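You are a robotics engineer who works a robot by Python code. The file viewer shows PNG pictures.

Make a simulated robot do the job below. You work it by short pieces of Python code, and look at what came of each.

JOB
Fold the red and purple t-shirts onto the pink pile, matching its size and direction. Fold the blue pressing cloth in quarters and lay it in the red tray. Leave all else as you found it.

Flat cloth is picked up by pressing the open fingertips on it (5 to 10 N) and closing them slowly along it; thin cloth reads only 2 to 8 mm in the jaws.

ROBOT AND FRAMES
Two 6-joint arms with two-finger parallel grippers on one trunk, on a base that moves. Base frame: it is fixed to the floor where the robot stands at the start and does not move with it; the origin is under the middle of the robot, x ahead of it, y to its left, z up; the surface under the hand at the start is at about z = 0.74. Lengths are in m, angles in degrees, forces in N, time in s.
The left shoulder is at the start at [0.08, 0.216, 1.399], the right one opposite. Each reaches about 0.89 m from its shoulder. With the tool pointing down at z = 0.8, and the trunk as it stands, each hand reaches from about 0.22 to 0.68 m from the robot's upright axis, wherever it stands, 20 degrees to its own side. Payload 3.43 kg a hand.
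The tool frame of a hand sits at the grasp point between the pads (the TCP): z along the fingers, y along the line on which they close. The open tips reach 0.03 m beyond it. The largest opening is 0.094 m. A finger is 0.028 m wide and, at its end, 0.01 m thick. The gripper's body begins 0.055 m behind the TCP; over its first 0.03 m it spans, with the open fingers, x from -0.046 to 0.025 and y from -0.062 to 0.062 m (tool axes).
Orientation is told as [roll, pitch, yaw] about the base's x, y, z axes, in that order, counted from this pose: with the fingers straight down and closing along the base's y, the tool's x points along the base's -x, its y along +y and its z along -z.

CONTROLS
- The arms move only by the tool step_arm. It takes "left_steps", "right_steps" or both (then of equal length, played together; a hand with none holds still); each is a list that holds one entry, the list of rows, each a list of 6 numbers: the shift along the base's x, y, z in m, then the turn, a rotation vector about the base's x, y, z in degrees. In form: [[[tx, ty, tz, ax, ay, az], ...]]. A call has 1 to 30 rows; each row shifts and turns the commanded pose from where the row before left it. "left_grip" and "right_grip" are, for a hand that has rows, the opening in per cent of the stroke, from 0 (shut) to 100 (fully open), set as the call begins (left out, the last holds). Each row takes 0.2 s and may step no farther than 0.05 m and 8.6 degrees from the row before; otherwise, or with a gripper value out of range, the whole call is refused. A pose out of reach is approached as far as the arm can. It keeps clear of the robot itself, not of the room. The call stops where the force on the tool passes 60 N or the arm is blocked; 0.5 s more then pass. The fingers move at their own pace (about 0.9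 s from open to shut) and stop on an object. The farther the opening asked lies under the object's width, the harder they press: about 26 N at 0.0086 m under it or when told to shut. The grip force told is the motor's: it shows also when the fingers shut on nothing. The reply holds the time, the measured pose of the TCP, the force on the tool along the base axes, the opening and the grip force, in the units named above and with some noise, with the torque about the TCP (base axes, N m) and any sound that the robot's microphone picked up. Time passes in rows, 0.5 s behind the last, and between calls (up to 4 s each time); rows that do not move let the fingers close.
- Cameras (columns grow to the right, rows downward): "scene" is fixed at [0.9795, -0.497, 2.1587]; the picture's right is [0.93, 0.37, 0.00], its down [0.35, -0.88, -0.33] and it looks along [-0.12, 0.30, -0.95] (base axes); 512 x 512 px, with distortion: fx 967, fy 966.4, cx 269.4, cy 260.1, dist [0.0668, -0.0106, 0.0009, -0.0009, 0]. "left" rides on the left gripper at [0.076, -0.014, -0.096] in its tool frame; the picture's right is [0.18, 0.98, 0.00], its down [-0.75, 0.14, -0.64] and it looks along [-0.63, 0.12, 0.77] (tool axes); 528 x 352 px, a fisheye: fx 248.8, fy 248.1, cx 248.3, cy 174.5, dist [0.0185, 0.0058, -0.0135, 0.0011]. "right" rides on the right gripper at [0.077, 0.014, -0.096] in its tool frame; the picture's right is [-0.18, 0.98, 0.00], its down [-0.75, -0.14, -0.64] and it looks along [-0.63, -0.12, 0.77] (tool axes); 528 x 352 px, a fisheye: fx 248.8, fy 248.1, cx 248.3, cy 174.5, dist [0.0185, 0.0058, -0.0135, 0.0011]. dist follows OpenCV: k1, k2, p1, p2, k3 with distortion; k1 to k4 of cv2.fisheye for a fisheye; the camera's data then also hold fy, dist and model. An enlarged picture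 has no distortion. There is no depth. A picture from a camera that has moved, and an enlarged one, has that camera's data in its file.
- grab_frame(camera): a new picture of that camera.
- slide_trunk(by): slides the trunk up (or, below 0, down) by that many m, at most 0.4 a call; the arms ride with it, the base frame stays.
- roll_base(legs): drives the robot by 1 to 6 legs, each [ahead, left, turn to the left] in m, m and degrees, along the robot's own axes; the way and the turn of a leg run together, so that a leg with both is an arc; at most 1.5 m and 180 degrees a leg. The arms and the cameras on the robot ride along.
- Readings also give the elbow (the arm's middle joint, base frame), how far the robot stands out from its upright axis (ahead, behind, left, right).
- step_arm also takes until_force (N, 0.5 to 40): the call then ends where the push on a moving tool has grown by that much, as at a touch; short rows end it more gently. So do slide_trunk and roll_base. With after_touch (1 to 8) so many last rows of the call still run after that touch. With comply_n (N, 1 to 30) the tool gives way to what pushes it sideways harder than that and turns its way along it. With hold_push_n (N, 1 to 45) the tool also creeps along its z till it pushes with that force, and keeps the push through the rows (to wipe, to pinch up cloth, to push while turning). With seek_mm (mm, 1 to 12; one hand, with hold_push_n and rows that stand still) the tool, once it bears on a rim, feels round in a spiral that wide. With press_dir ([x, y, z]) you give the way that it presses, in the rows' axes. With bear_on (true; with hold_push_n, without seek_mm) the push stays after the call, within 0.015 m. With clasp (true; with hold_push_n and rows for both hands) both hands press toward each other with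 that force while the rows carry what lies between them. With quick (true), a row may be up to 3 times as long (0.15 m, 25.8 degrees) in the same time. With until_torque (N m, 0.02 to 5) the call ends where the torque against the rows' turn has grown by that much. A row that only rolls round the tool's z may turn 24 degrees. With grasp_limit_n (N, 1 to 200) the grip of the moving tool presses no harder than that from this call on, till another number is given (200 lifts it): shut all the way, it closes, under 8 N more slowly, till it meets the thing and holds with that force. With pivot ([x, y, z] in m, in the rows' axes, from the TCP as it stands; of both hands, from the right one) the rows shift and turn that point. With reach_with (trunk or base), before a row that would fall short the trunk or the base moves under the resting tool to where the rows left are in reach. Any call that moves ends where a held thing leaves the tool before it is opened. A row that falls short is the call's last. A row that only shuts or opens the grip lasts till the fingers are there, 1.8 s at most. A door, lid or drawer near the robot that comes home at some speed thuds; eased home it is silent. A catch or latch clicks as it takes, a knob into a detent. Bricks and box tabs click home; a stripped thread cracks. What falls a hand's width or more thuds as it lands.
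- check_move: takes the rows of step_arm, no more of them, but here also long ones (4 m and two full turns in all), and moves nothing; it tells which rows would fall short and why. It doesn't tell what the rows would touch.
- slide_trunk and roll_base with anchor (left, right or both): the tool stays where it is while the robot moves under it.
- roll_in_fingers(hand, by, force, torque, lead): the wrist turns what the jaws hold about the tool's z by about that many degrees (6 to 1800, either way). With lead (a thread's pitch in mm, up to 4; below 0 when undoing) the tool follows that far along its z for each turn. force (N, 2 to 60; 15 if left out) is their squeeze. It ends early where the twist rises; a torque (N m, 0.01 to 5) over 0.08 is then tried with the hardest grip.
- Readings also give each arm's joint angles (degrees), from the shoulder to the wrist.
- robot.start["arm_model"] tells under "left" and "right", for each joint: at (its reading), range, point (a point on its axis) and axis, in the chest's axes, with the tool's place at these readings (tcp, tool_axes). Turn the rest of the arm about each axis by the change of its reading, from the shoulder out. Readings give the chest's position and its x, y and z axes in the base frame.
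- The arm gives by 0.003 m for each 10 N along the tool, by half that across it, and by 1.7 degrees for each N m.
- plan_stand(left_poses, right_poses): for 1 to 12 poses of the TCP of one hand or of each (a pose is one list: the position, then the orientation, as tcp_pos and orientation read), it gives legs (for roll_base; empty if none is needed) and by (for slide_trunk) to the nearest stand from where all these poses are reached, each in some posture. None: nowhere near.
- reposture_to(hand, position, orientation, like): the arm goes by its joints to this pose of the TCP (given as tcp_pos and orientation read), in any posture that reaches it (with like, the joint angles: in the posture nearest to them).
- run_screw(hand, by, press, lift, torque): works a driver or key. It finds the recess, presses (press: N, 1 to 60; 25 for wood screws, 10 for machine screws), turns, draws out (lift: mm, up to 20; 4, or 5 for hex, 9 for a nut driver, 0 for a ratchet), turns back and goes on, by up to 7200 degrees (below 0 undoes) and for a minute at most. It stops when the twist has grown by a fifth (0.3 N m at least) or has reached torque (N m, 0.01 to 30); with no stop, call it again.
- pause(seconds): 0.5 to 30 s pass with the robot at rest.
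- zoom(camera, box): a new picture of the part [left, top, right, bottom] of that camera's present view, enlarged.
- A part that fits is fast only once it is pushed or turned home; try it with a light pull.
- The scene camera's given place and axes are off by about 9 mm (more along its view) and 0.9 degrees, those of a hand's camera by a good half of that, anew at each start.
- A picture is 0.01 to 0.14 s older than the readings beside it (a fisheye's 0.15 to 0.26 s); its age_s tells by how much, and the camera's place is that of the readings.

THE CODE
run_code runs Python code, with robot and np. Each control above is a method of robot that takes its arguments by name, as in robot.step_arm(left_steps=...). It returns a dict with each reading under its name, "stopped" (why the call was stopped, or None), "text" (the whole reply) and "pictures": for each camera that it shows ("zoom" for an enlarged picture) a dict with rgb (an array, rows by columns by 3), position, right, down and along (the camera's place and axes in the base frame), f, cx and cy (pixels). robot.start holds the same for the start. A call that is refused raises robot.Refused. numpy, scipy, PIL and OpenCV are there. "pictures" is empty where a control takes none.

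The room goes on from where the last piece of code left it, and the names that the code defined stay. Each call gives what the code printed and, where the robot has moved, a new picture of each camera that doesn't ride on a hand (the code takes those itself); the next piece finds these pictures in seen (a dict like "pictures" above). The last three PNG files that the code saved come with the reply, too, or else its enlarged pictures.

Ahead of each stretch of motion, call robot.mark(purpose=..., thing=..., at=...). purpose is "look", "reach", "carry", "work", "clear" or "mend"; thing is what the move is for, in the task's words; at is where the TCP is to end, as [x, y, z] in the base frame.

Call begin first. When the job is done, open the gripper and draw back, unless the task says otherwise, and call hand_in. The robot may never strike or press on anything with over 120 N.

Request:
begin()

```text
The code runs in /workdir/runs/start0.
time_s: 0.0
left_tcp_pos: [0.6049, 0.1798, 0.9995]
left_orientation: [0.0, 0.0, 0.0]
left_ft_force: [0.0, 0.0, 0.0]
left_moment: [0.0, 0.0, 0.0]
left_width: 0.0941
left_gripper_force: 0.2
left_joint angles: [-3.9, 31.5, 0.0, 82.6, 0.0, -114.1, 3.9]
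left_elbow: [0.3, 0.201, 1.109]
right_tcp_pos: [0.5906, -0.2908, 0.9996]
right_orientation: [0.0, 0.0, 0.1]
right_ft_force: [0.0, 0.0, 0.0]
right_moment: [0.0, 0.0, 0.0]
right_width: 0.0941
right_gripper_force: 0.0
right_joint angles: [8.4, 29.9, 0.0, 85.3, 0.0, -115.2, -8.5]
right_elbow: [0.29, -0.247, 1.103]
trunk travel left (down, up): [-0.731, 0.109]
robot x, y, heading: [0.0035, 0.0015, 0.0]
stands out: [0.65, 0.33, 0.3, 0.35]
chest position: [0.0004, -0.0, 1.399]
chest axes: [[1.0, 0.0, -0.0003], [0.0, 1.0, 0.0], [0.0003, 0.0, 1.0]]
at 0 s; pictures: scene
```

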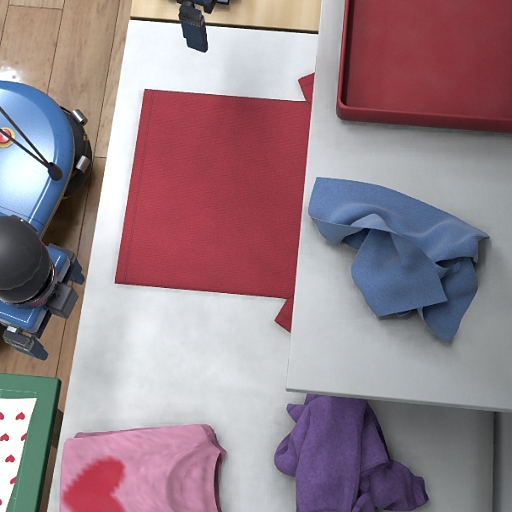

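```python
import numpy as np, cv2, json
from PIL import Image
print({k:(v if k not in('pictures',) else list(v.keys())) for k,v in robot.start.items() if k not in ('text',)})
def save(p,name,scale=1):
    im=Image.fromarray(p['rgb'])
    if scale!=1: im=im.resize((int(im.width*scale),int(im.height*scale)),Image.LANCZOS)
    im.save(name)
for c in ['scene','left','right']:
    r=robot.grab_frame(camera=c)
    p=r['pictures'][c]
    print(c,{k:v for k,v in p.items() if k!='rgb'})
    save(p,c+'.png',2)
```

```text
{'stopped': None, 'time_s': 0.0, 'left_tcp_pos': [0.6049, 0.1798, 0.9995], 'left_orientation': [0.0, 0.0, 0.0], 'left_ft_force': [0.0, 0.0, 0.0], 'left_moment': [0.0, 0.0, 0.0], 'left_width': 0.0941, 'left_gripper_force': 0.2, 'left_joint angles': [-3.9, 31.5, 0.0, 82.6, 0.0, -114.1, 3.9], 'left_elbow': [0.3, 0.201, 1.109], 'right_tcp_pos': [0.5906, -0.2908, 0.9996], 'right_orientation': [0.0, 0.0, 0.1], 'right_ft_force': [0.0, 0.0, 0.0], 'right_moment': [0.0, 0.0, 0.0], 'right_width': 0.0941, 'right_gripper_force': 0.0, 'right_joint angles': [8.4, 29.9, 0.0, 85.3, 0.0, -115.2, -8.5], 'right_elbow': [0.29, -0.247, 1.103], 'trunk travel left (down, up)': [-0.731, 0.109], 'robot x, y, heading': [0.0035, 0.0015, 0.0], 'stands out': [0.65, 0.33, 0.3, 0.35], 'chest position': [0.0004, -0.0, 1.399], 'chest axes': [[1.0, 0.0, -0.0003], [0.0, 1.0, 0.0], [0.0003, 0.0, 1.0]], 'pictures': ['scene', 'right', 'left'], 'arm_model': {'left': {'at': [-3.91, 31.47, 0.0, 82.57, -0.01, -114.05, 3.91], 'range': [[-107.0, 107.0], [-66.0, 124.0], [0.0, 0.0], [2.0, 147.0], [-164.0, 164.0], [-115.0, 115.0], [-172.0, 172.0]], 'point': [[0.0796, 0.2157, 0.1021], [0.0796, 0.2157, 0.0002], [0.1362, 0.2118, -0.0925], [0.2999, 0.2006, -0.2895], [0.4075, 0.1933, -0.2819], [0.6043, 0.1798, -0.1939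], [0.6043, 0.1799, -0.2639]], 'axis': [[-0.0003, 0.0, 1.0], [-0.0681, -0.9977, 0.0], [0.0, 0.0, 0.0], [-0.0681, -0.9977, 0.0], [-0.9111, 0.0622, -0.4075], [-0.0681, -0.9977, -0.0001], [0.0, -0.0001, 1.0]], 'slides': [False, False, False, False, False, False, False], 'tcp': [0.6043, 0.1799, -0.3989], 'tool_axes': [[-1.0, -0.0002, 0.0], [-0.0002, 1.0, 0.0001], [0.0, 0.0001, -1.0]]}, 'right': {'at': [8.37, 29.87, 0.0, 85.32, -0.03, -115.16, -8.5], 'range': [[-107.0, 107.0], [-66.0, 124.0], [0.0, 0.0], [2.0, 147.0], [-164.0, 164.0], [-115.0, 115.0], [-172.0, 172.0]], 'point': [[0.0796, -0.2156, 0.1021], [0.0796, -0.2156, 0.0002], [0.1332, -0.2235, -0.094], [0.29, -0.2465, -0.2956], [0.3966, -0.2622, -0.2858], [0.5899, -0.2907, -0.1938], [0.5899, -0.2907, -0.2638]], 'axis': [[0.0003, 0.0, -1.0], [-0.1456, -0.9893, 0.0], [0.0, 0.0, 0.0], [-0.1456, -0.9893, 0.0], [0.8952, -0.1317, 0.4258], [-0.1458, -0.9893, 0.0004], [0.0006, -0.0005, -1.0]], 'slides': [False, False, False, False, False, False, False], 'tcp': [0.59, -0.2908, -0.3988], 'tool_axes': [[-1.0, -0.0021, -0.0006], [-0.0021, 1.0, -0.0005], [0.0006, -0.0005, -1.0]]}}}
scene {'position': array([ 0.9795, -0.497 ,  2.1587]), 'right': array([0.9284, 0.3717, 0.    ]), 'down': array([ 0.3515, -0.8779, -0.3252]), 'along': array([-0.1209,  0.3019, -0.9456]), 'f': 967.0, 'cx': 269.4, 'cy': 260.1, 'fy': 966.4, 'dist': array([ 0.0668, -0.0106,  0.0009, -0.0009,  0.    ]), 'model': 'radial', 'age_s': 0.102}
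left {'position': array([0.5278, 0.1663, 1.0956]), 'right': array([-1.846e-01,  9.829e-01,  2.000e-04]), 'down': array([0.7539, 0.1414, 0.6417]), 'along': array([ 0.6307,  0.1185, -0.767 ]), 'f': 248.8, 'cx': 248.3, 'cy': 174.5, 'fy': 248.1, 'dist': array([ 0.0185,  0.0058, -0.0135,  0.0011]), 'model': 'fisheye', 'age_s': 0.212}
right {'position': array([ 0.5147, -0.2764,  1.0958]), 'right': array([ 1.817e-01,  9.834e-01, -6.000e-04]), 'down': array([ 0.7539, -0.1388,  0.6422]), 'along': array([ 0.6315, -0.1171, -0.7665]), 'f': 248.8, 'cx': 248.3, 'cy': 174.5, 'fy': 248.1, 'dist': array([ 0.0185,  0.0058, -0.0135,  0.0011]), 'model': 'fisheye', 'age_s': 0.169}
at 0 s; pictures: scene.png, left.png, right.png
```

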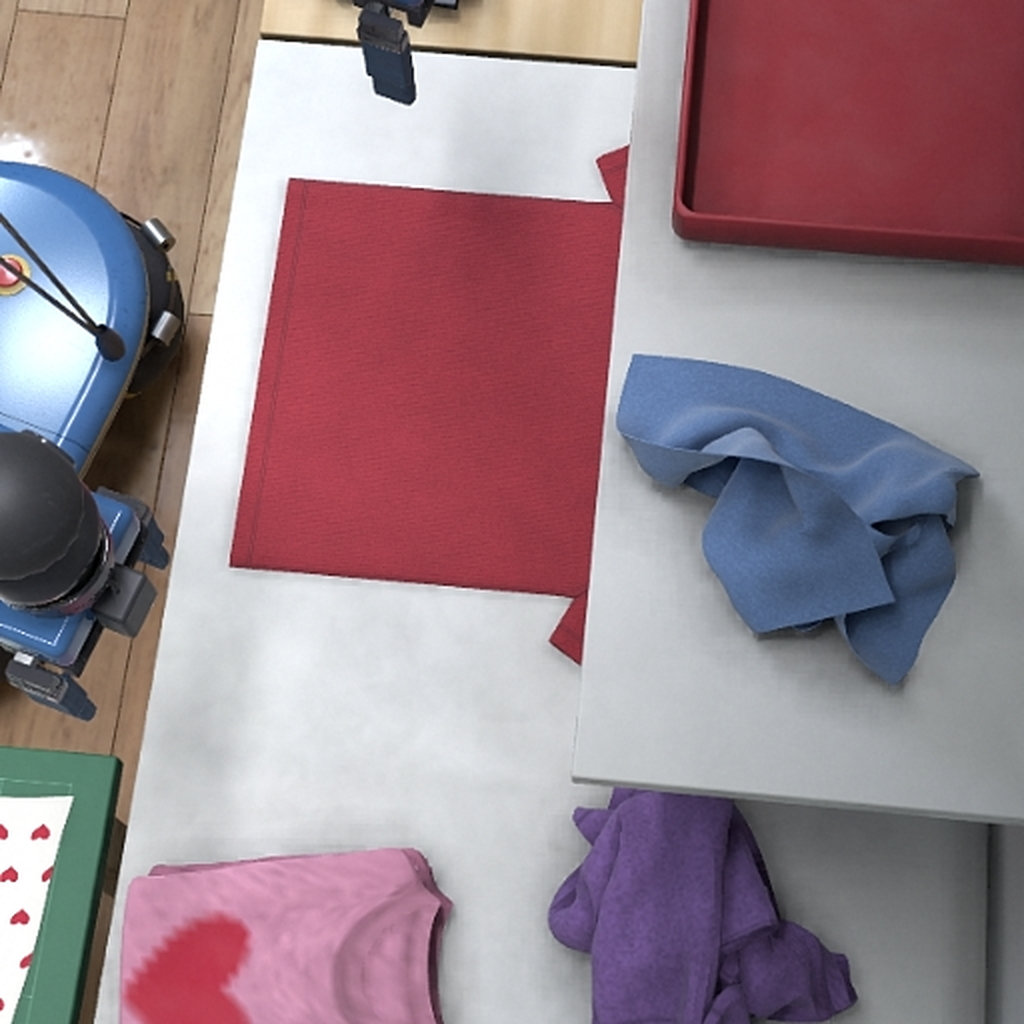

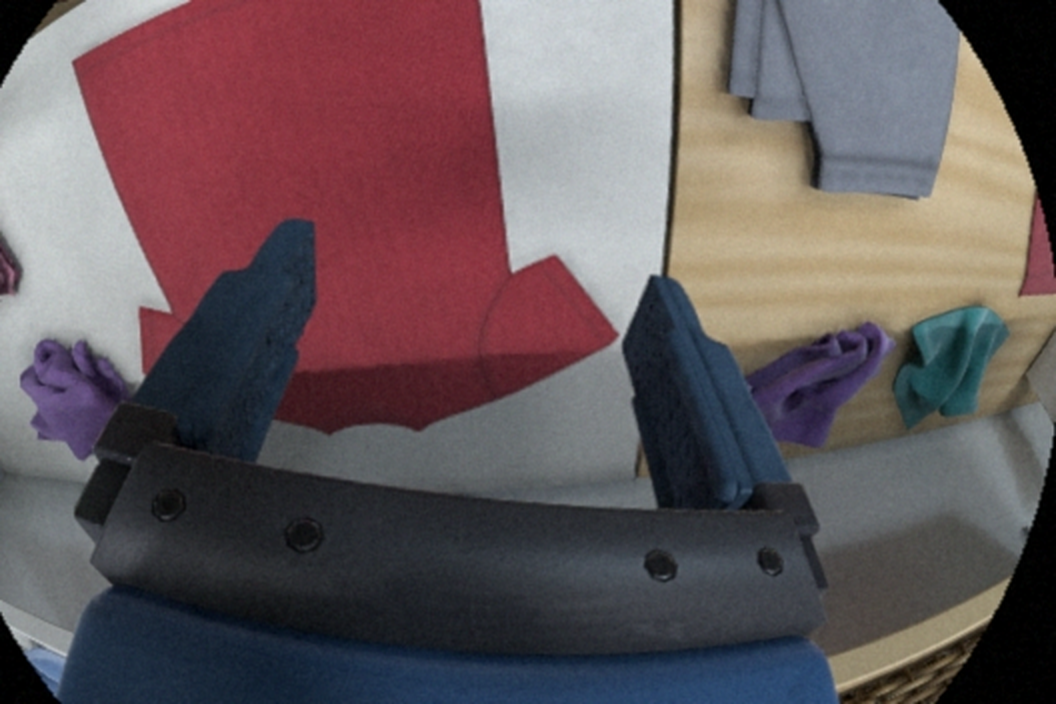

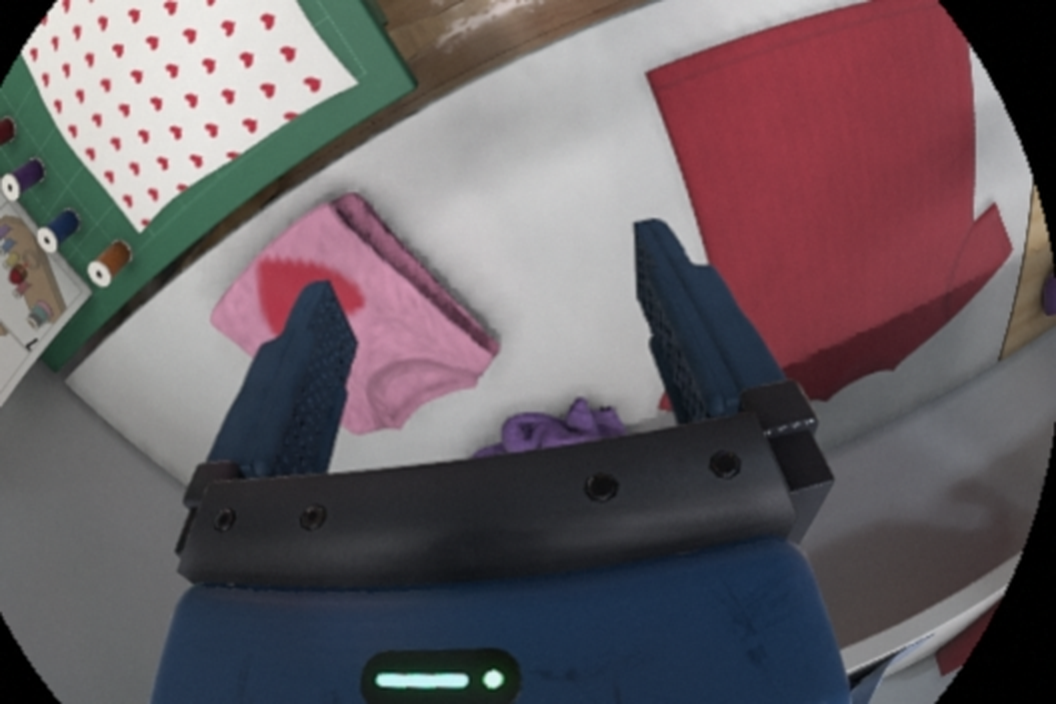

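```python
def proj(p,P):
    P=np.asarray(P,float); sh=P.shape[:-1]; P=P.reshape(-1,3)-p['position']
    x=P@p['right'];y=P@p['down'];z=P@p['along']
    d=p.get('dist'); m=p.get('model'); fx=p['f'];fy=p.get('fy',fx)
    if m=='fisheye':
        r=np.hypot(x,y); th=np.arctan2(r,z)
        thd=th*(1+d[0]*th**2+d[1]*th**4+d[2]*th**6+d[3]*th**8)
        s=thd/np.maximum(r,1e-9); u=x*s; v=y*s
        bad=th>1.35
    else:
        a=x/z;b=y/z; bad=z<=0
        if d is not None and m=='radial':
            r2=a*a+b*b; k=1+d[0]*r2+d[1]*r2**2+d[4]*r2**3
            u=a*k+2*d[2]*a*b+d[3]*(r2+2*a*a); v=b*k+d[2]*(r2+2*b*b)+2*d[3]*a*b
            bad|=r2>1
        else: u,v=a,b
    o=np.stack([u*fx+p['cx'],v*fy+p['cy']],-1); o[bad]=-1e4
    return o.reshape(*sh,2)
def ray(p,uv):
    u=(uv[0]-p['cx'])/p['f']; v=(uv[1]-p['cy'])/p.get('fy',p['f'])
    d=p.get('dist'); m=p.get('model')
    if m=='fisheye':
        thd=np.hypot(u,v); th=thd
        for i in range(30): th=thd/(1+d[0]*th**2+d[1]*th**4+d[2]*th**6+d[3]*th**8)
        s=np.sin(th)/max(thd,1e-9); c=np.array([u*s,v*s,np.cos(th)])
    else:
        a,b=u,v
        if d is not None and m=='radial':
            for i in range(20):
                r2=a*a+b*b; k=1+d[0]*r2+d[1]*r2**2
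                a,b=(u-2*d[2]*a*b-d[3]*(r2+2*a*a))/k,(v-d[2]*(r2+2*b*b)-2*d[3]*a*b)/k
        c=np.array([a,b,1.]); c/=np.linalg.norm(c)
    return c[0]*p['right']+c[1]*p['down']+c[2]*p['along']
def unproj(p,uv,z):
    r=ray(p,uv); return p['position']+r*(z-p['position'][2])/r[2]
def tri(obs):
    A=np.zeros((3,3));b=np.zeros(3)
    for p,uv in obs:
        r=ray(p,uv);M=np.eye(3)-np.outer(r,r);A+=M;b+=M@p['position']
    X=np.linalg.solve(A,b)
    return X,[float(np.linalg.norm(np.cross(X-p['position'],ray(p,uv)))) for p,uv in obs]
def ortho(p,z,xr,yr,ppm=1000,name=None,grid=0.1,pts=None):
    # picture: up=+x, left=+y
    xs=xr[1]-(np.arange(int((xr[1]-xr[0])*ppm))+.5)/ppm; ys=yr[1]-(np.arange(int((yr[1]-yr[0])*ppm))+.5)/ppm
    X,Y=np.meshgrid(xs,ys,indexing='ij')
    uv=proj(p,np.stack([X,Y,np.full_like(X,z)],-1)).astype(np.float32)
    im=cv2.remap(p['rgb'],uv[...,0],uv[...,1],cv2.INTER_CUBIC)
    raw=im.copy()
    if grid:
        ov=im.copy()
        for x in np.arange(np.ceil(xr[0]/grid)*grid,xr[1],grid):
            r=int((xr[1]-x)*ppm); cv2.line(ov,(0,r),(im.shape[1],r),(255,255,0),1)
        for y in np.arange(np.ceil(yr[0]/grid)*grid,yr[1],grid):
            c=int((yr[1]-y)*ppm); cv2.line(ov,(c,0),(c,im.shape[0]),(255,255,0),1)
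        im=cv2.addWeighted(im,.65,ov,.35,0)
        for x in np.arange(np.ceil(xr[0]/grid)*grid,xr[1],grid):
            r=int((xr[1]-x)*ppm); cv2.putText(im,'%.2f'%x,(2,r-2),0,.4,(0,255,0),1)
        for y in np.arange(np.ceil(yr[0]/grid)*grid,yr[1],grid):
            c=int((yr[1]-y)*ppm); cv2.putText(im,'%.2f'%y,(c+2,12),0,.4,(0,255,0),1)
    if pts is not None:
        for q in pts: cv2.circle(im,(int((yr[1]-q[1])*ppm),int((xr[1]-q[0])*ppm)),4,(0,255,255),1)
    if name: Image.fromarray(im).save(name)
    return raw
def grab(c): return robot.grab_frame(camera=c)['pictures'][c]
S0=grab('scene');L0=grab('left');R0=grab('right')
ortho(S0,0.74,(0.3,1.3),(-0.7,0.6),800,'a.png')
ortho(L0,0.74,(0.3,1.4),(-0.7,1.0),700,'b.png')
ortho(R0,0.74,(0.2,1.4),(-1.1,0.5),700,'c.png')
```

```text
at 0 s; pictures: a.png, b.png, c.png
```

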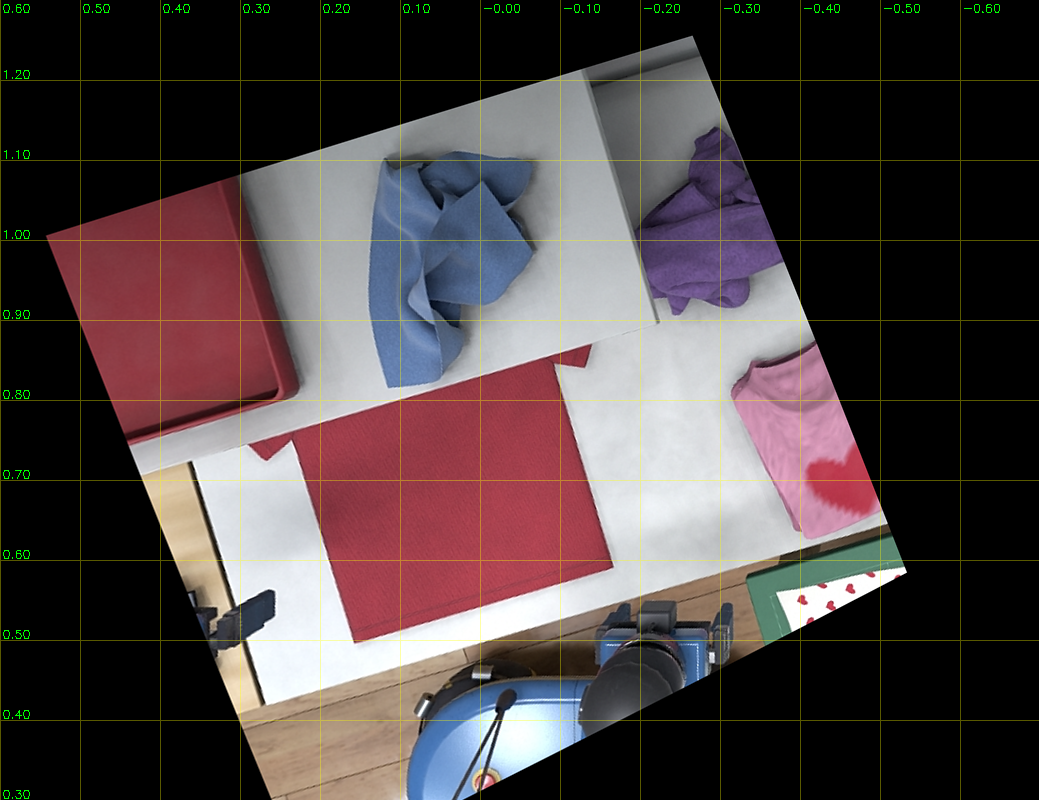

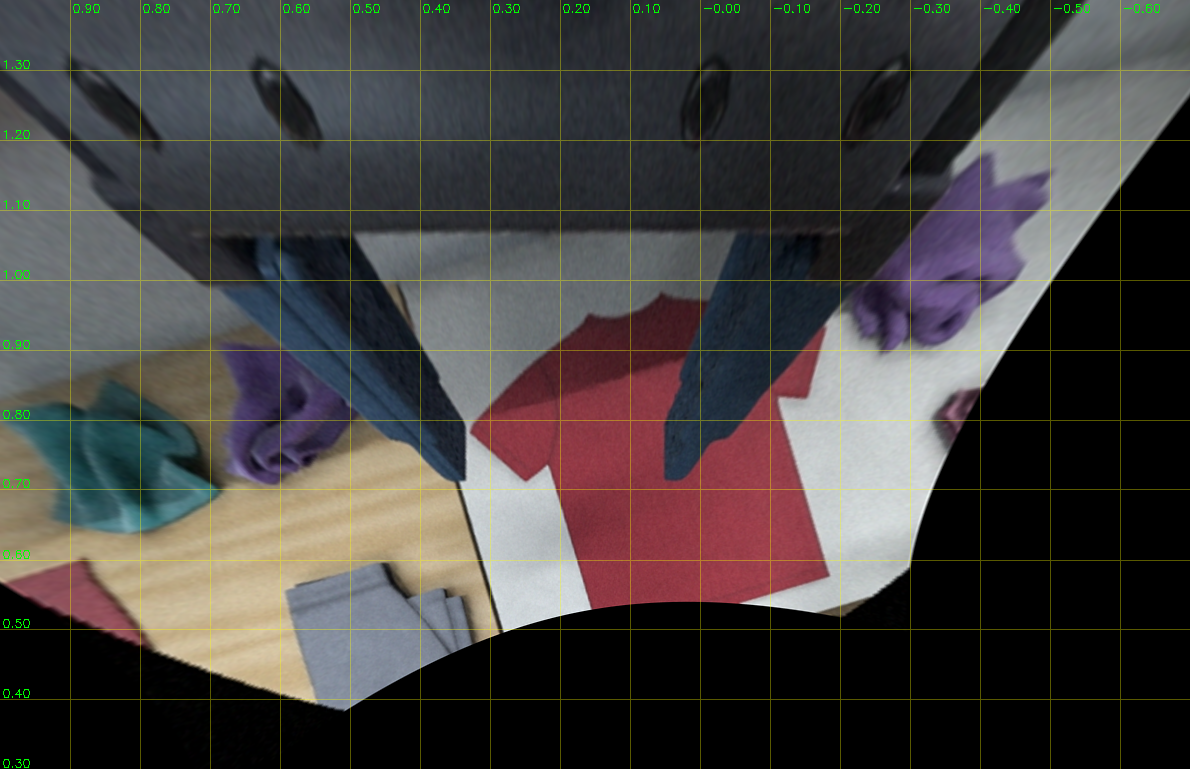

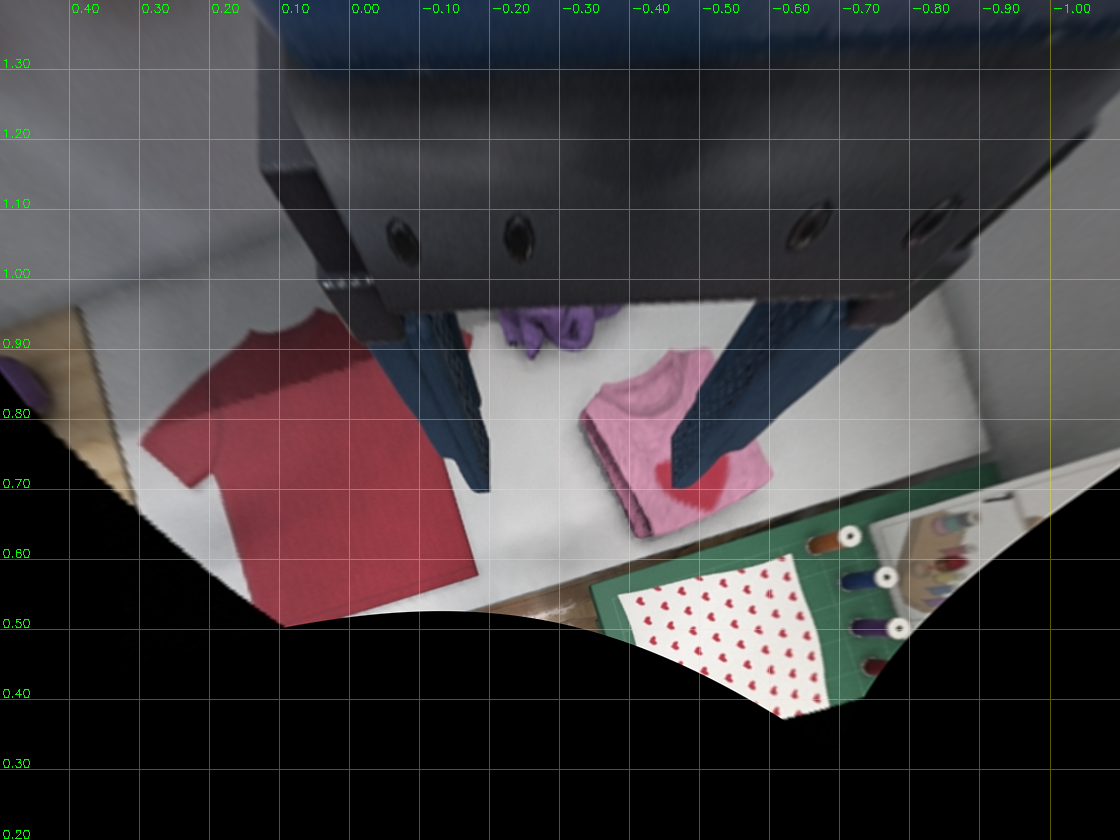

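```python
def zoom(c,box,name=None):
    p=robot.zoom(camera=c,box=box)['pictures']['zoom']
    if name: save(p,name)
    return p
z1=zoom('right',[400,250,528,352],'a.png'); print(z1['rgb'].shape,{k:v for k,v in z1.items() if k!='rgb'})
z2=zoom('left',[0,250,128,352],'b.png')
z3=zoom('scene',[40,400,250,512],'c.png')
```

```text
(528, 528, 3) {'position': array([ 0.5147, -0.2764,  1.0958]), 'right': array([ 1.817e-01,  9.834e-01, -6.000e-04]), 'down': array([ 0.7539, -0.1388,  0.6422]), 'along': array([ 0.6315, -0.1171, -0.7665]), 'f': 295.6, 'cx': -106.1, 'cy': -106.1, 'age_s': 0.169}
at 0 s; pictures: a.png, b.png, c.png
```

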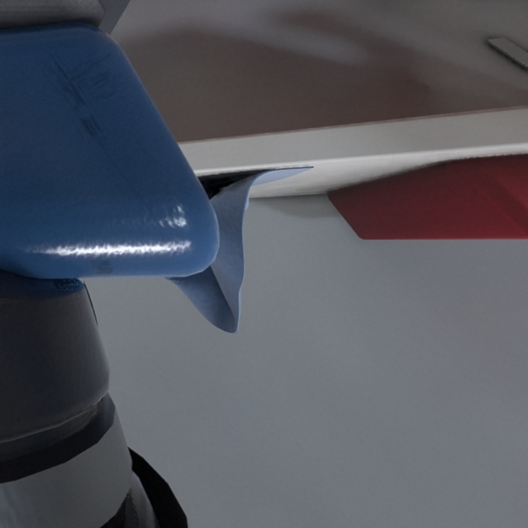

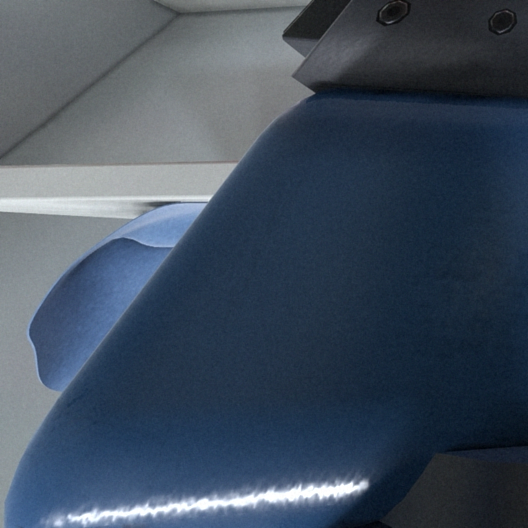

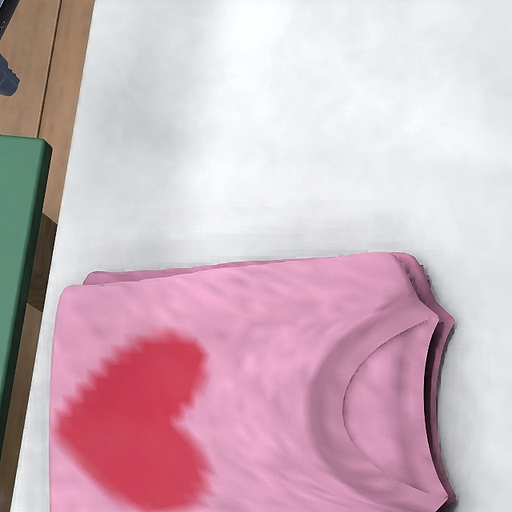

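```python
print('blue corner',tri([(z1,(312,167)),(S0,(317,177))]))
print('tray bottom corner',tri([(z1,(329,195)),(S0,(512,132))]))
for uv in [(200,175),(350,163),(520,153),(200,142),(520,108),(365,238),(520,238)]:
    print(uv,ray(z1,uv).round(3))
for uv in [(5,198),(200,195),(5,166),(230,162),(180,13)]:
    print(uv,ray(z2,uv).round(3))
# red hem corners
print(tri([(S0,(115.5,283.5)),(L0,(36.5,31.5)),(R0,(323,36.5))]))
print(tri([(S0,(275,321.5)),(L0,(70,153.5))]))
print(tri([(S0,(298.5,80)),(L0,(278,128)),(R0,(498,102))]))
def view(p,d,fov=100,size=(900,700),name=None,up=(0,0,1)):
    d=np.array(d,float);d/=np.linalg.norm(d);r=np.cross(d,up);r/=np.linalg.norm(r);dn=np.cross(d,r)
    f=size[0]/2/np.tan(np.radians(fov/2))
    u,v=np.meshgrid(np.arange(size[0])-size[0]/2,np.arange(size[1])-size[1]/2)
    P=p['position']+d*f+u[...,None]*r+v[...,None]*dn
    uv=proj(p,P).astype(np.float32)
    im=cv2.remap(p['rgb'],uv[...,0],uv[...,1],cv2.INTER_CUBIC)
    if name: Image.fromarray(im).save(name)
    return dict(rgb=im,position=p['position'],right=r,down=dn,along=d,f=f,cx=size[0]/2,cy=size[1]/2)
z4=zoom('left',[340,120,528,300]); save(z4,'a.png',1.6)
z5=zoom('left',[0,130,110,240]); save(z5,'b.png',1.6)
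z6=zoom('scene',[260,380,440,512]); save(z6,'c.png',1.6)
```

```text
blue corner (array([ 0.85523295, -0.02634374,  1.05964405]), [0.00349304428305731, 0.0034924788072986782])
tray bottom corner (array([1.06078369, 0.11907056, 1.06063717]), [0.005282365544819651, 0.005282758134368967])
(200, 175) [ 0.891  0.446 -0.091]
(350, 163) [ 0.779  0.621 -0.089]
(520, 153) [ 0.671  0.737 -0.082]
(200, 142) [ 0.872  0.471 -0.137]
(520, 108) [ 0.637  0.761 -0.123]
(365, 238) [ 0.813  0.582 -0.009]
(520, 238) [ 0.724  0.69  -0.008]
(5, 198) [ 0.699 -0.714 -0.045]
(200, 195) [ 0.815 -0.577 -0.06 ]
(5, 166) [ 0.678 -0.732 -0.073]
(230, 162) [ 0.815 -0.571 -0.101]
(180, 13) [ 0.644 -0.712 -0.279]
(array([ 0.5837253 , -0.1763714 ,  0.74051167]), [0.012985905706408191, 0.006488735595225258, 0.007528583495378869])
(array([ 0.83576597, -0.14055093,  0.74591018]), [0.009917811918212656, 0.009919285628412008])
(array([0.72058002, 0.26352554, 0.7235146 ]), [0.010919285199098983, 0.009124326894263676, 0.006396910753684177])
at 0 s; pictures: a.png, b.png, c.png
```

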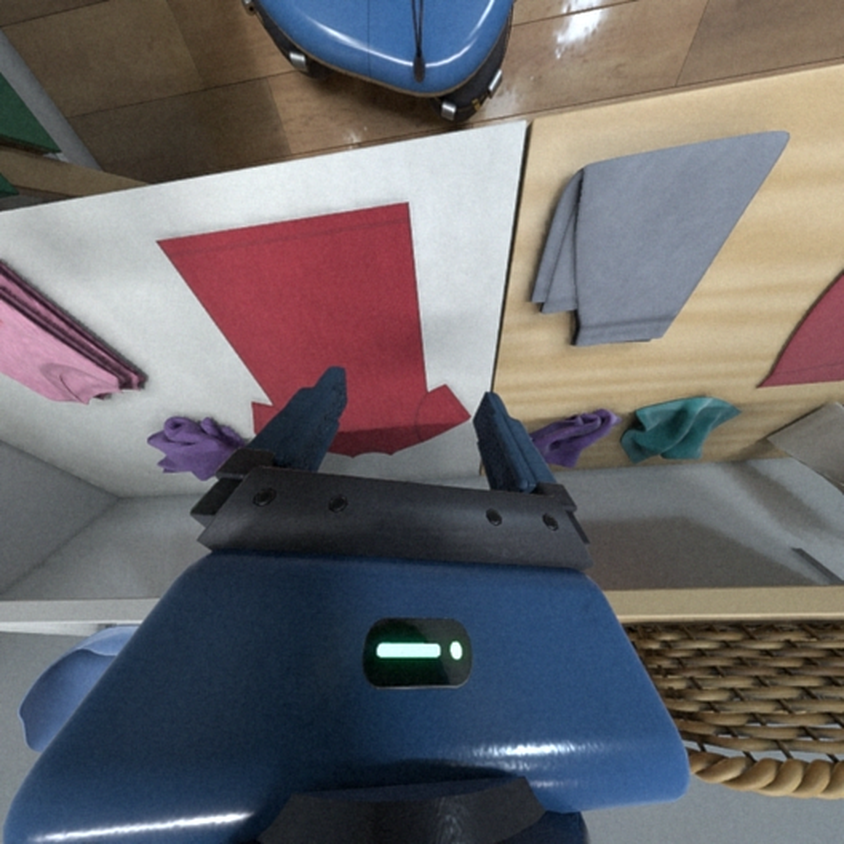

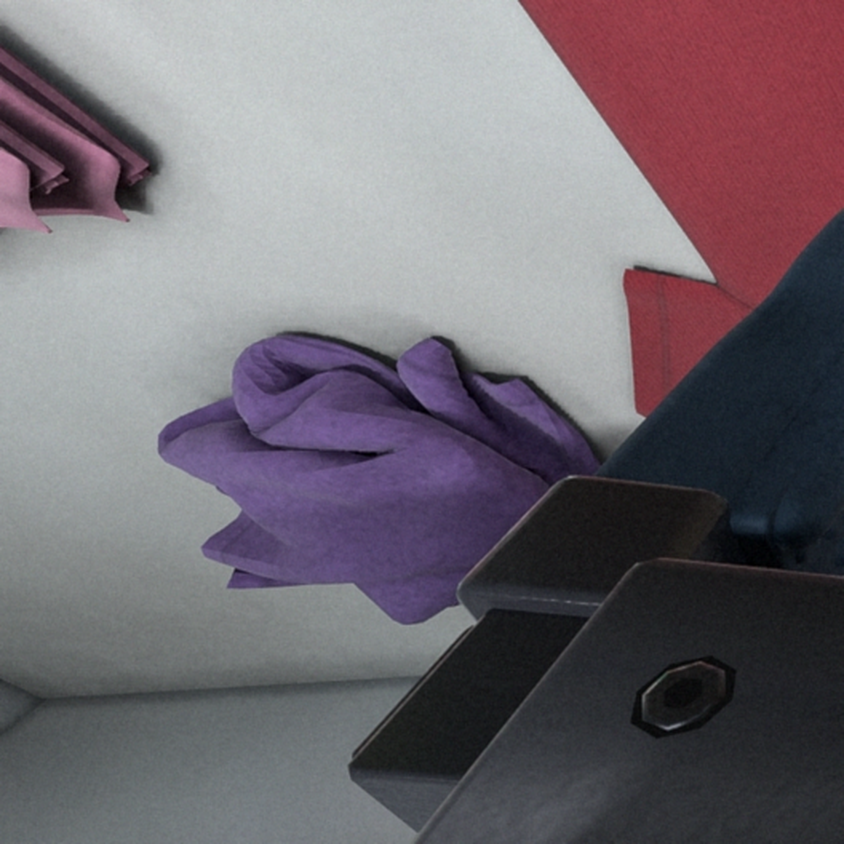

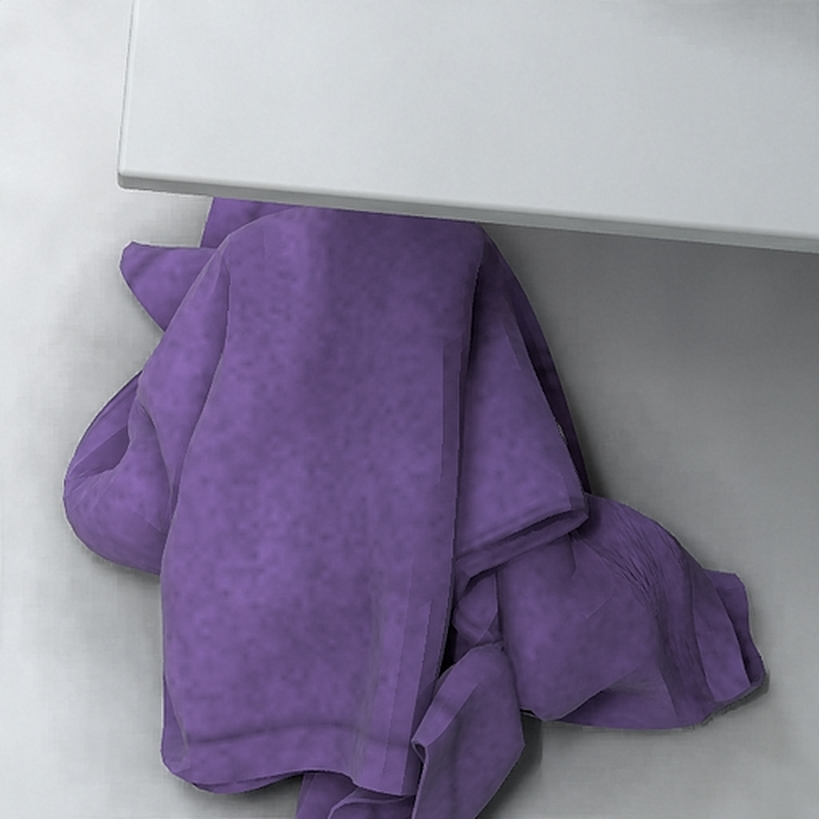

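```python
for nm,uv,z in [('table front',(130,20),.74),('table front',(48,510),.74),('table left far',(318,33),.74),('shelf corner',(286,388),1.06),('shelf front',(322,0),1.06),('shelf right',(512,408),1.06),
  ('table back',(494,413),.74),('table back',(493,510),.74),('hemL',(144.5,89.5),.743),('hemR',(115.5,283.5),.743),('green',(61,379),.74),('tray',(336,108),1.09),('tray',(512,122),1.09)]:
    print(nm,unproj(S0,uv,z).round(3))
zl=zoom('left',[340,120,528,300]); print({k:v for k,v in zl.items() if k!='rgb'})
zr=zoom('right',[0,120,188,300]); print({k:v for k,v in zr.items() if k!='rgb'})
save(zr,'a.png',1.8)
ortho(S0,1.06,(0.6,1.25),(-0.45,0.4),1200,'b.png')
ortho(zl,0.74,(0.0,1.4),(-0.9,1.2),550,'c.png')
```

```text
table front [0.421 0.267 0.74 ]
table front [ 0.647 -0.507  0.74 ]
table left far [0.724 0.362 0.74 ]
shelf corner [ 0.914 -0.283  1.06 ]
shelf front [0.769 0.216 1.06 ]
shelf right [ 1.161 -0.209  1.06 ]
table back [ 1.192 -0.142  0.74 ]
table back [ 1.231 -0.274  0.74 ]
hemL [0.498 0.154 0.743]
hemR [ 0.594 -0.168  0.743]
green [ 0.581 -0.332  0.74 ]
tray [0.845 0.059 1.09 ]
tray [1.052 0.121 1.09 ]
{'position': array([0.5278, 0.1663, 1.0956]), 'right': array([-1.846e-01,  9.829e-01,  2.000e-04]), 'down': array([0.7539, 0.1414, 0.6417]), 'along': array([ 0.6307,  0.1185, -0.767 ]), 'f': 123.1, 'cx': 263.8, 'cy': 263.8, 'age_s': 0.212}
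{'position': array([ 0.5147, -0.2764,  1.0958]), 'right': array([ 1.817e-01,  9.834e-01, -6.000e-04]), 'down': array([ 0.7539, -0.1388,  0.6422]), 'along': array([ 0.6315, -0.1171, -0.7665]), 'f': 342.0, 'cx': 612.8, 'cy': 167.0, 'age_s': 0.169}
at 0 s; pictures: a.png, b.png, c.png
```

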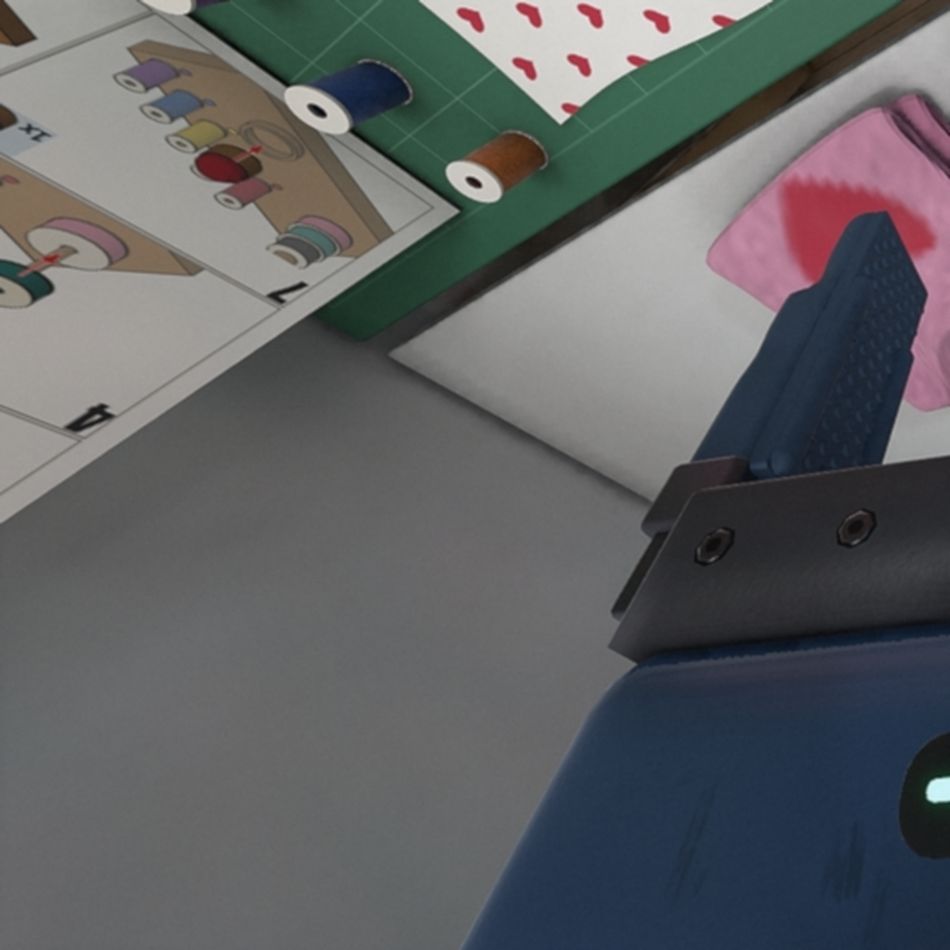

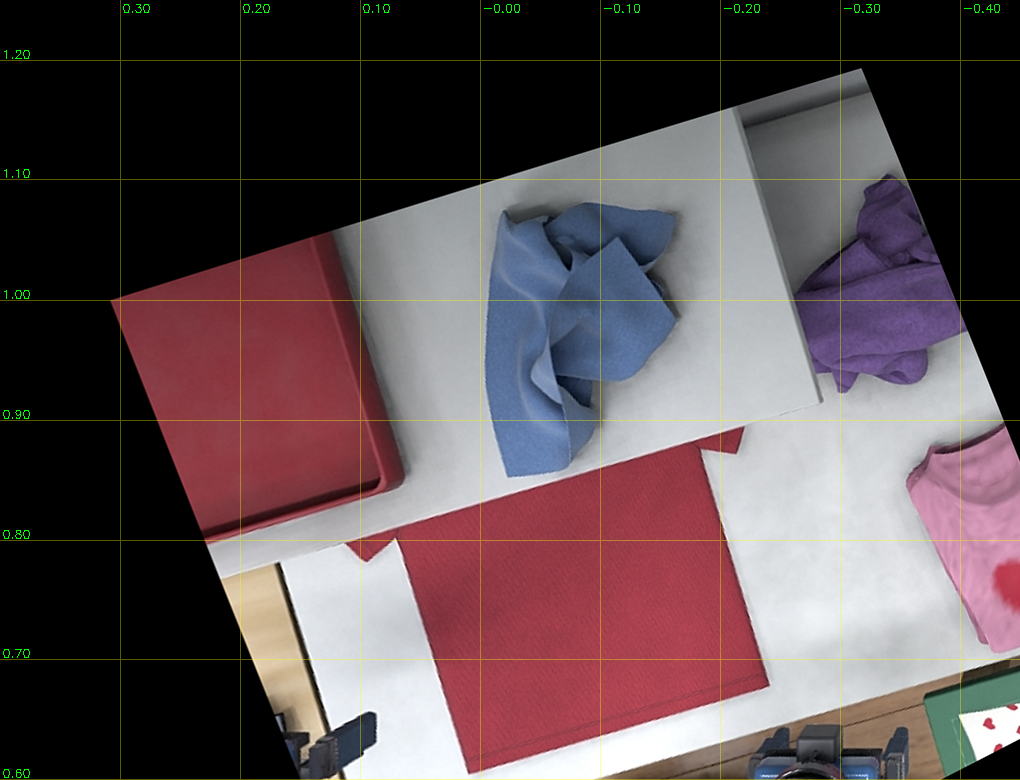

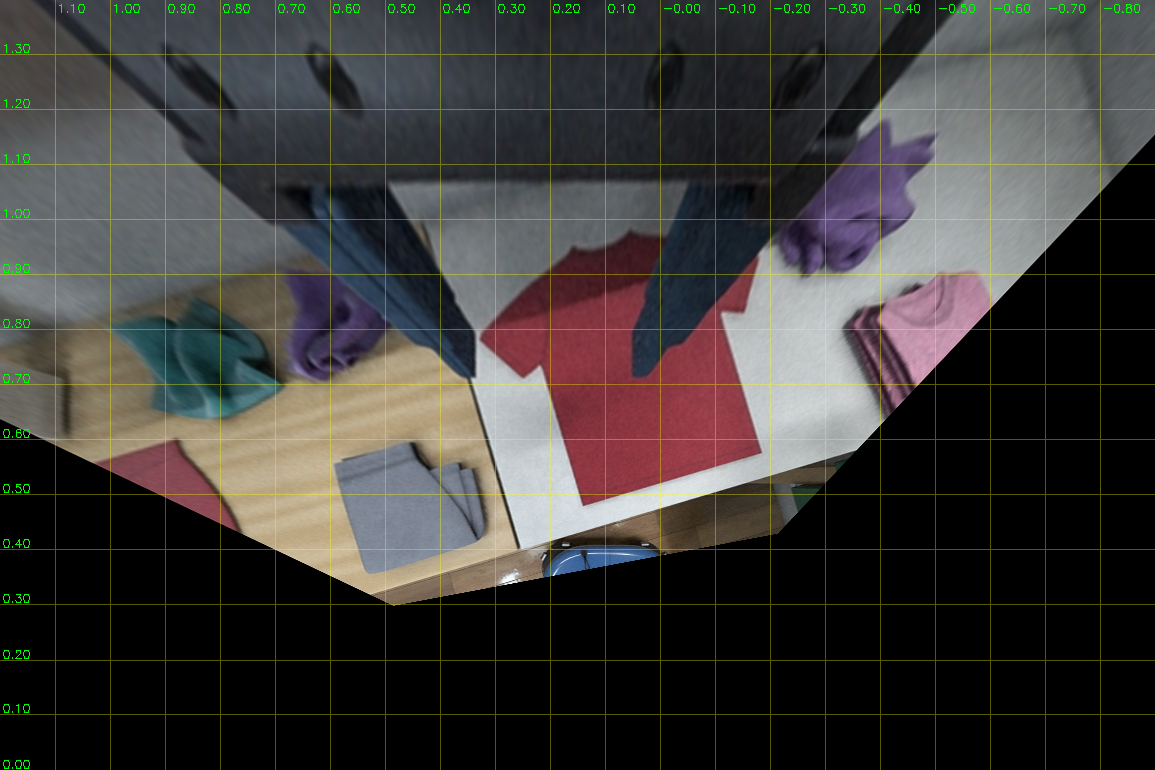

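```python
z7=zoom('left',[130,170,250,240]); save(z7,'a.png',1.6)
z8=zoom('right',[95,85,265,230]); save(z8,'b.png',1.8)
z9=zoom('right',[380,120,500,220]); save(z9,'c.png',1.6)
```

```text
at 0 s; pictures: a.png, b.png, c.png
```

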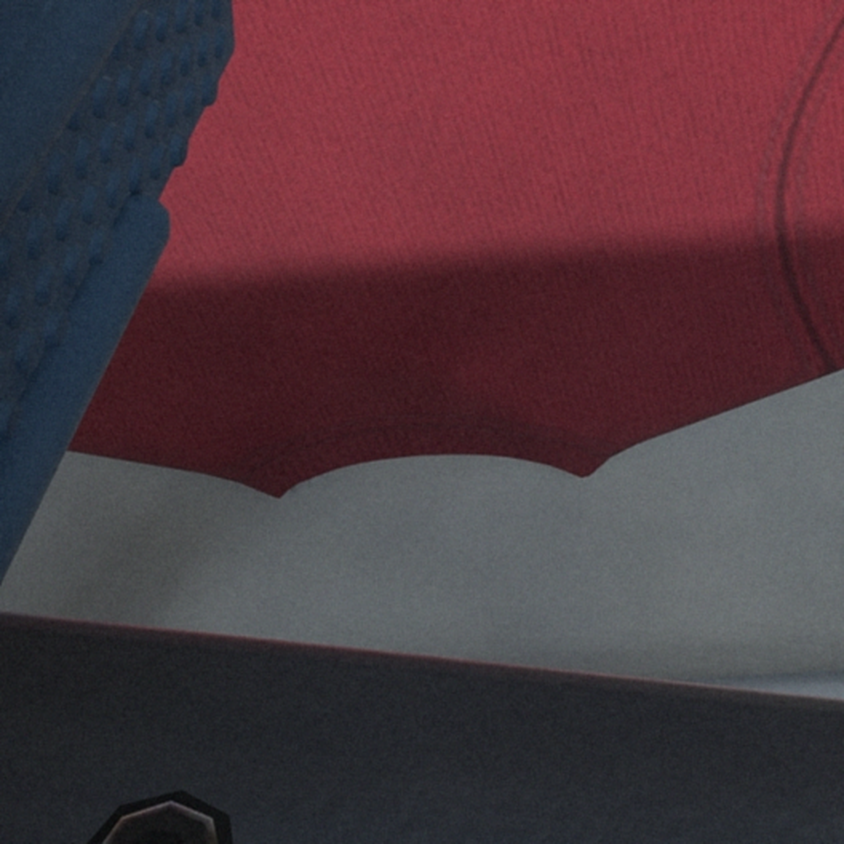

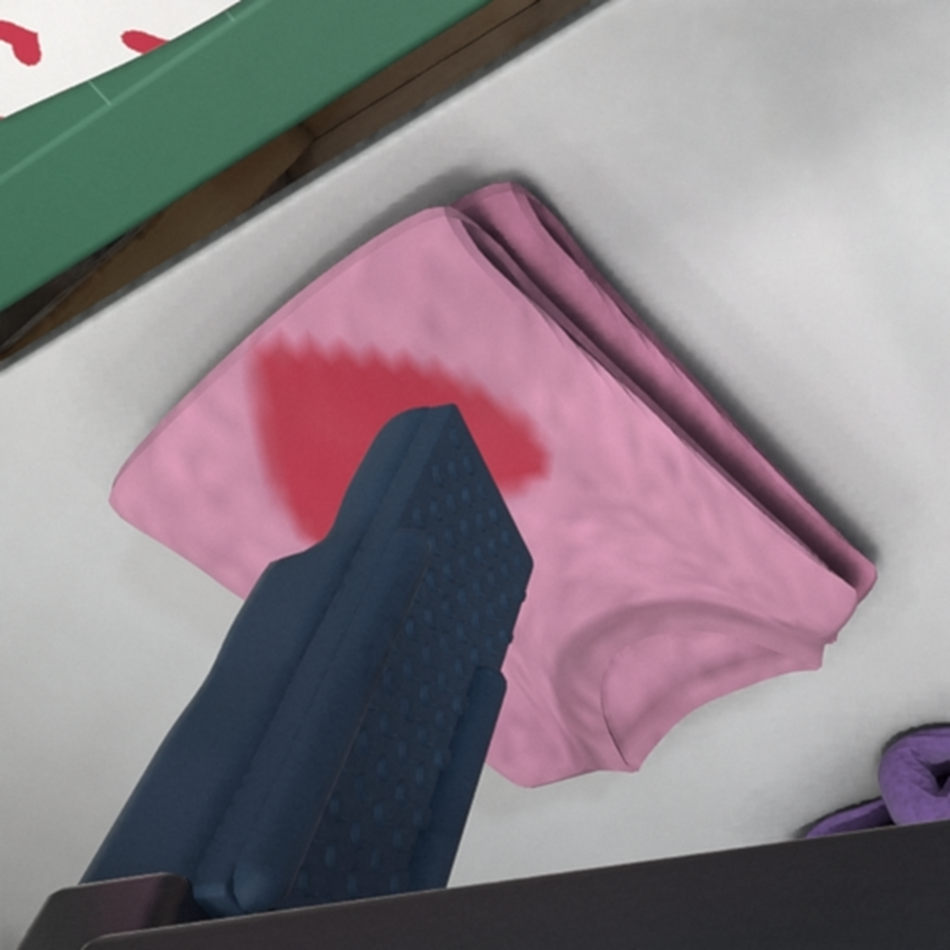

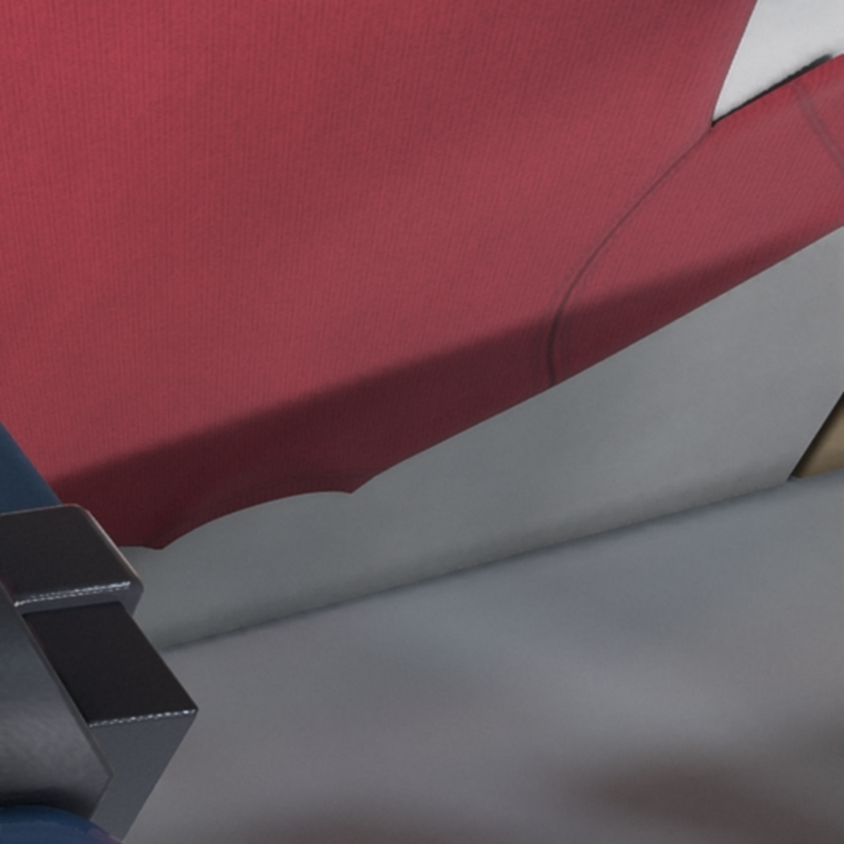

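```python
TH=np.radians(16.2); Rt=np.array([[np.cos(TH),-np.sin(TH),0],[np.sin(TH),np.cos(TH),0],[0,0,1]])
def B(q): return np.asarray(q,float)@Rt.T      # table axes -> base
def T(q): return np.asarray(q,float)@Rt        # base -> table axes
k=1/1.8
for nm,a,b in [('neckL',(438,319),(822,667)),('neckR',(447,497),(638,771)),('nearL',(62,290),(448,210)),('farL',(398,254),(856,596)),('heart tip',(55,428),(255,345))]:
    X,e=tri([(z3,a),(z8,(b[0]*k,b[1]*k))]); print(nm,X.round(3),T(X).round(3),np.round(e,4))
zw=zoom('right',[340,120,528,300]); print(zw['f'],zw['cx'],zw['cy']); save(zw,'a.png',1.8)
zb=zoom('scene',[0,60,150,240]); save(zb,'b.png',1.5)
zc=zoom('left',[0,0,528,352]);print(zc['f'],zc['cx'],zc['cy']); save(zc,'c.png',1.8)
```

```text
neckL [ 0.84  -0.35   0.756] [ 0.709 -0.57   0.756] [0.0055 0.0055]
neckR [ 0.884 -0.441  0.76 ] [ 0.726 -0.67   0.76 ] [0.0053 0.0053]
nearL [ 0.63  -0.416  0.77 ] [ 0.489 -0.575  0.77 ] [0.0051 0.0051]
farL [ 0.803 -0.326  0.76 ] [ 0.681 -0.538  0.76 ] [0.0079 0.0079]
heart tip [ 0.66  -0.489  0.773] [ 0.497 -0.654  0.773] [0.0067 0.0067]
123.1 263.8 263.8
123.1 263.8 263.8
at 0 s; pictures: a.png, b.png, c.png
```

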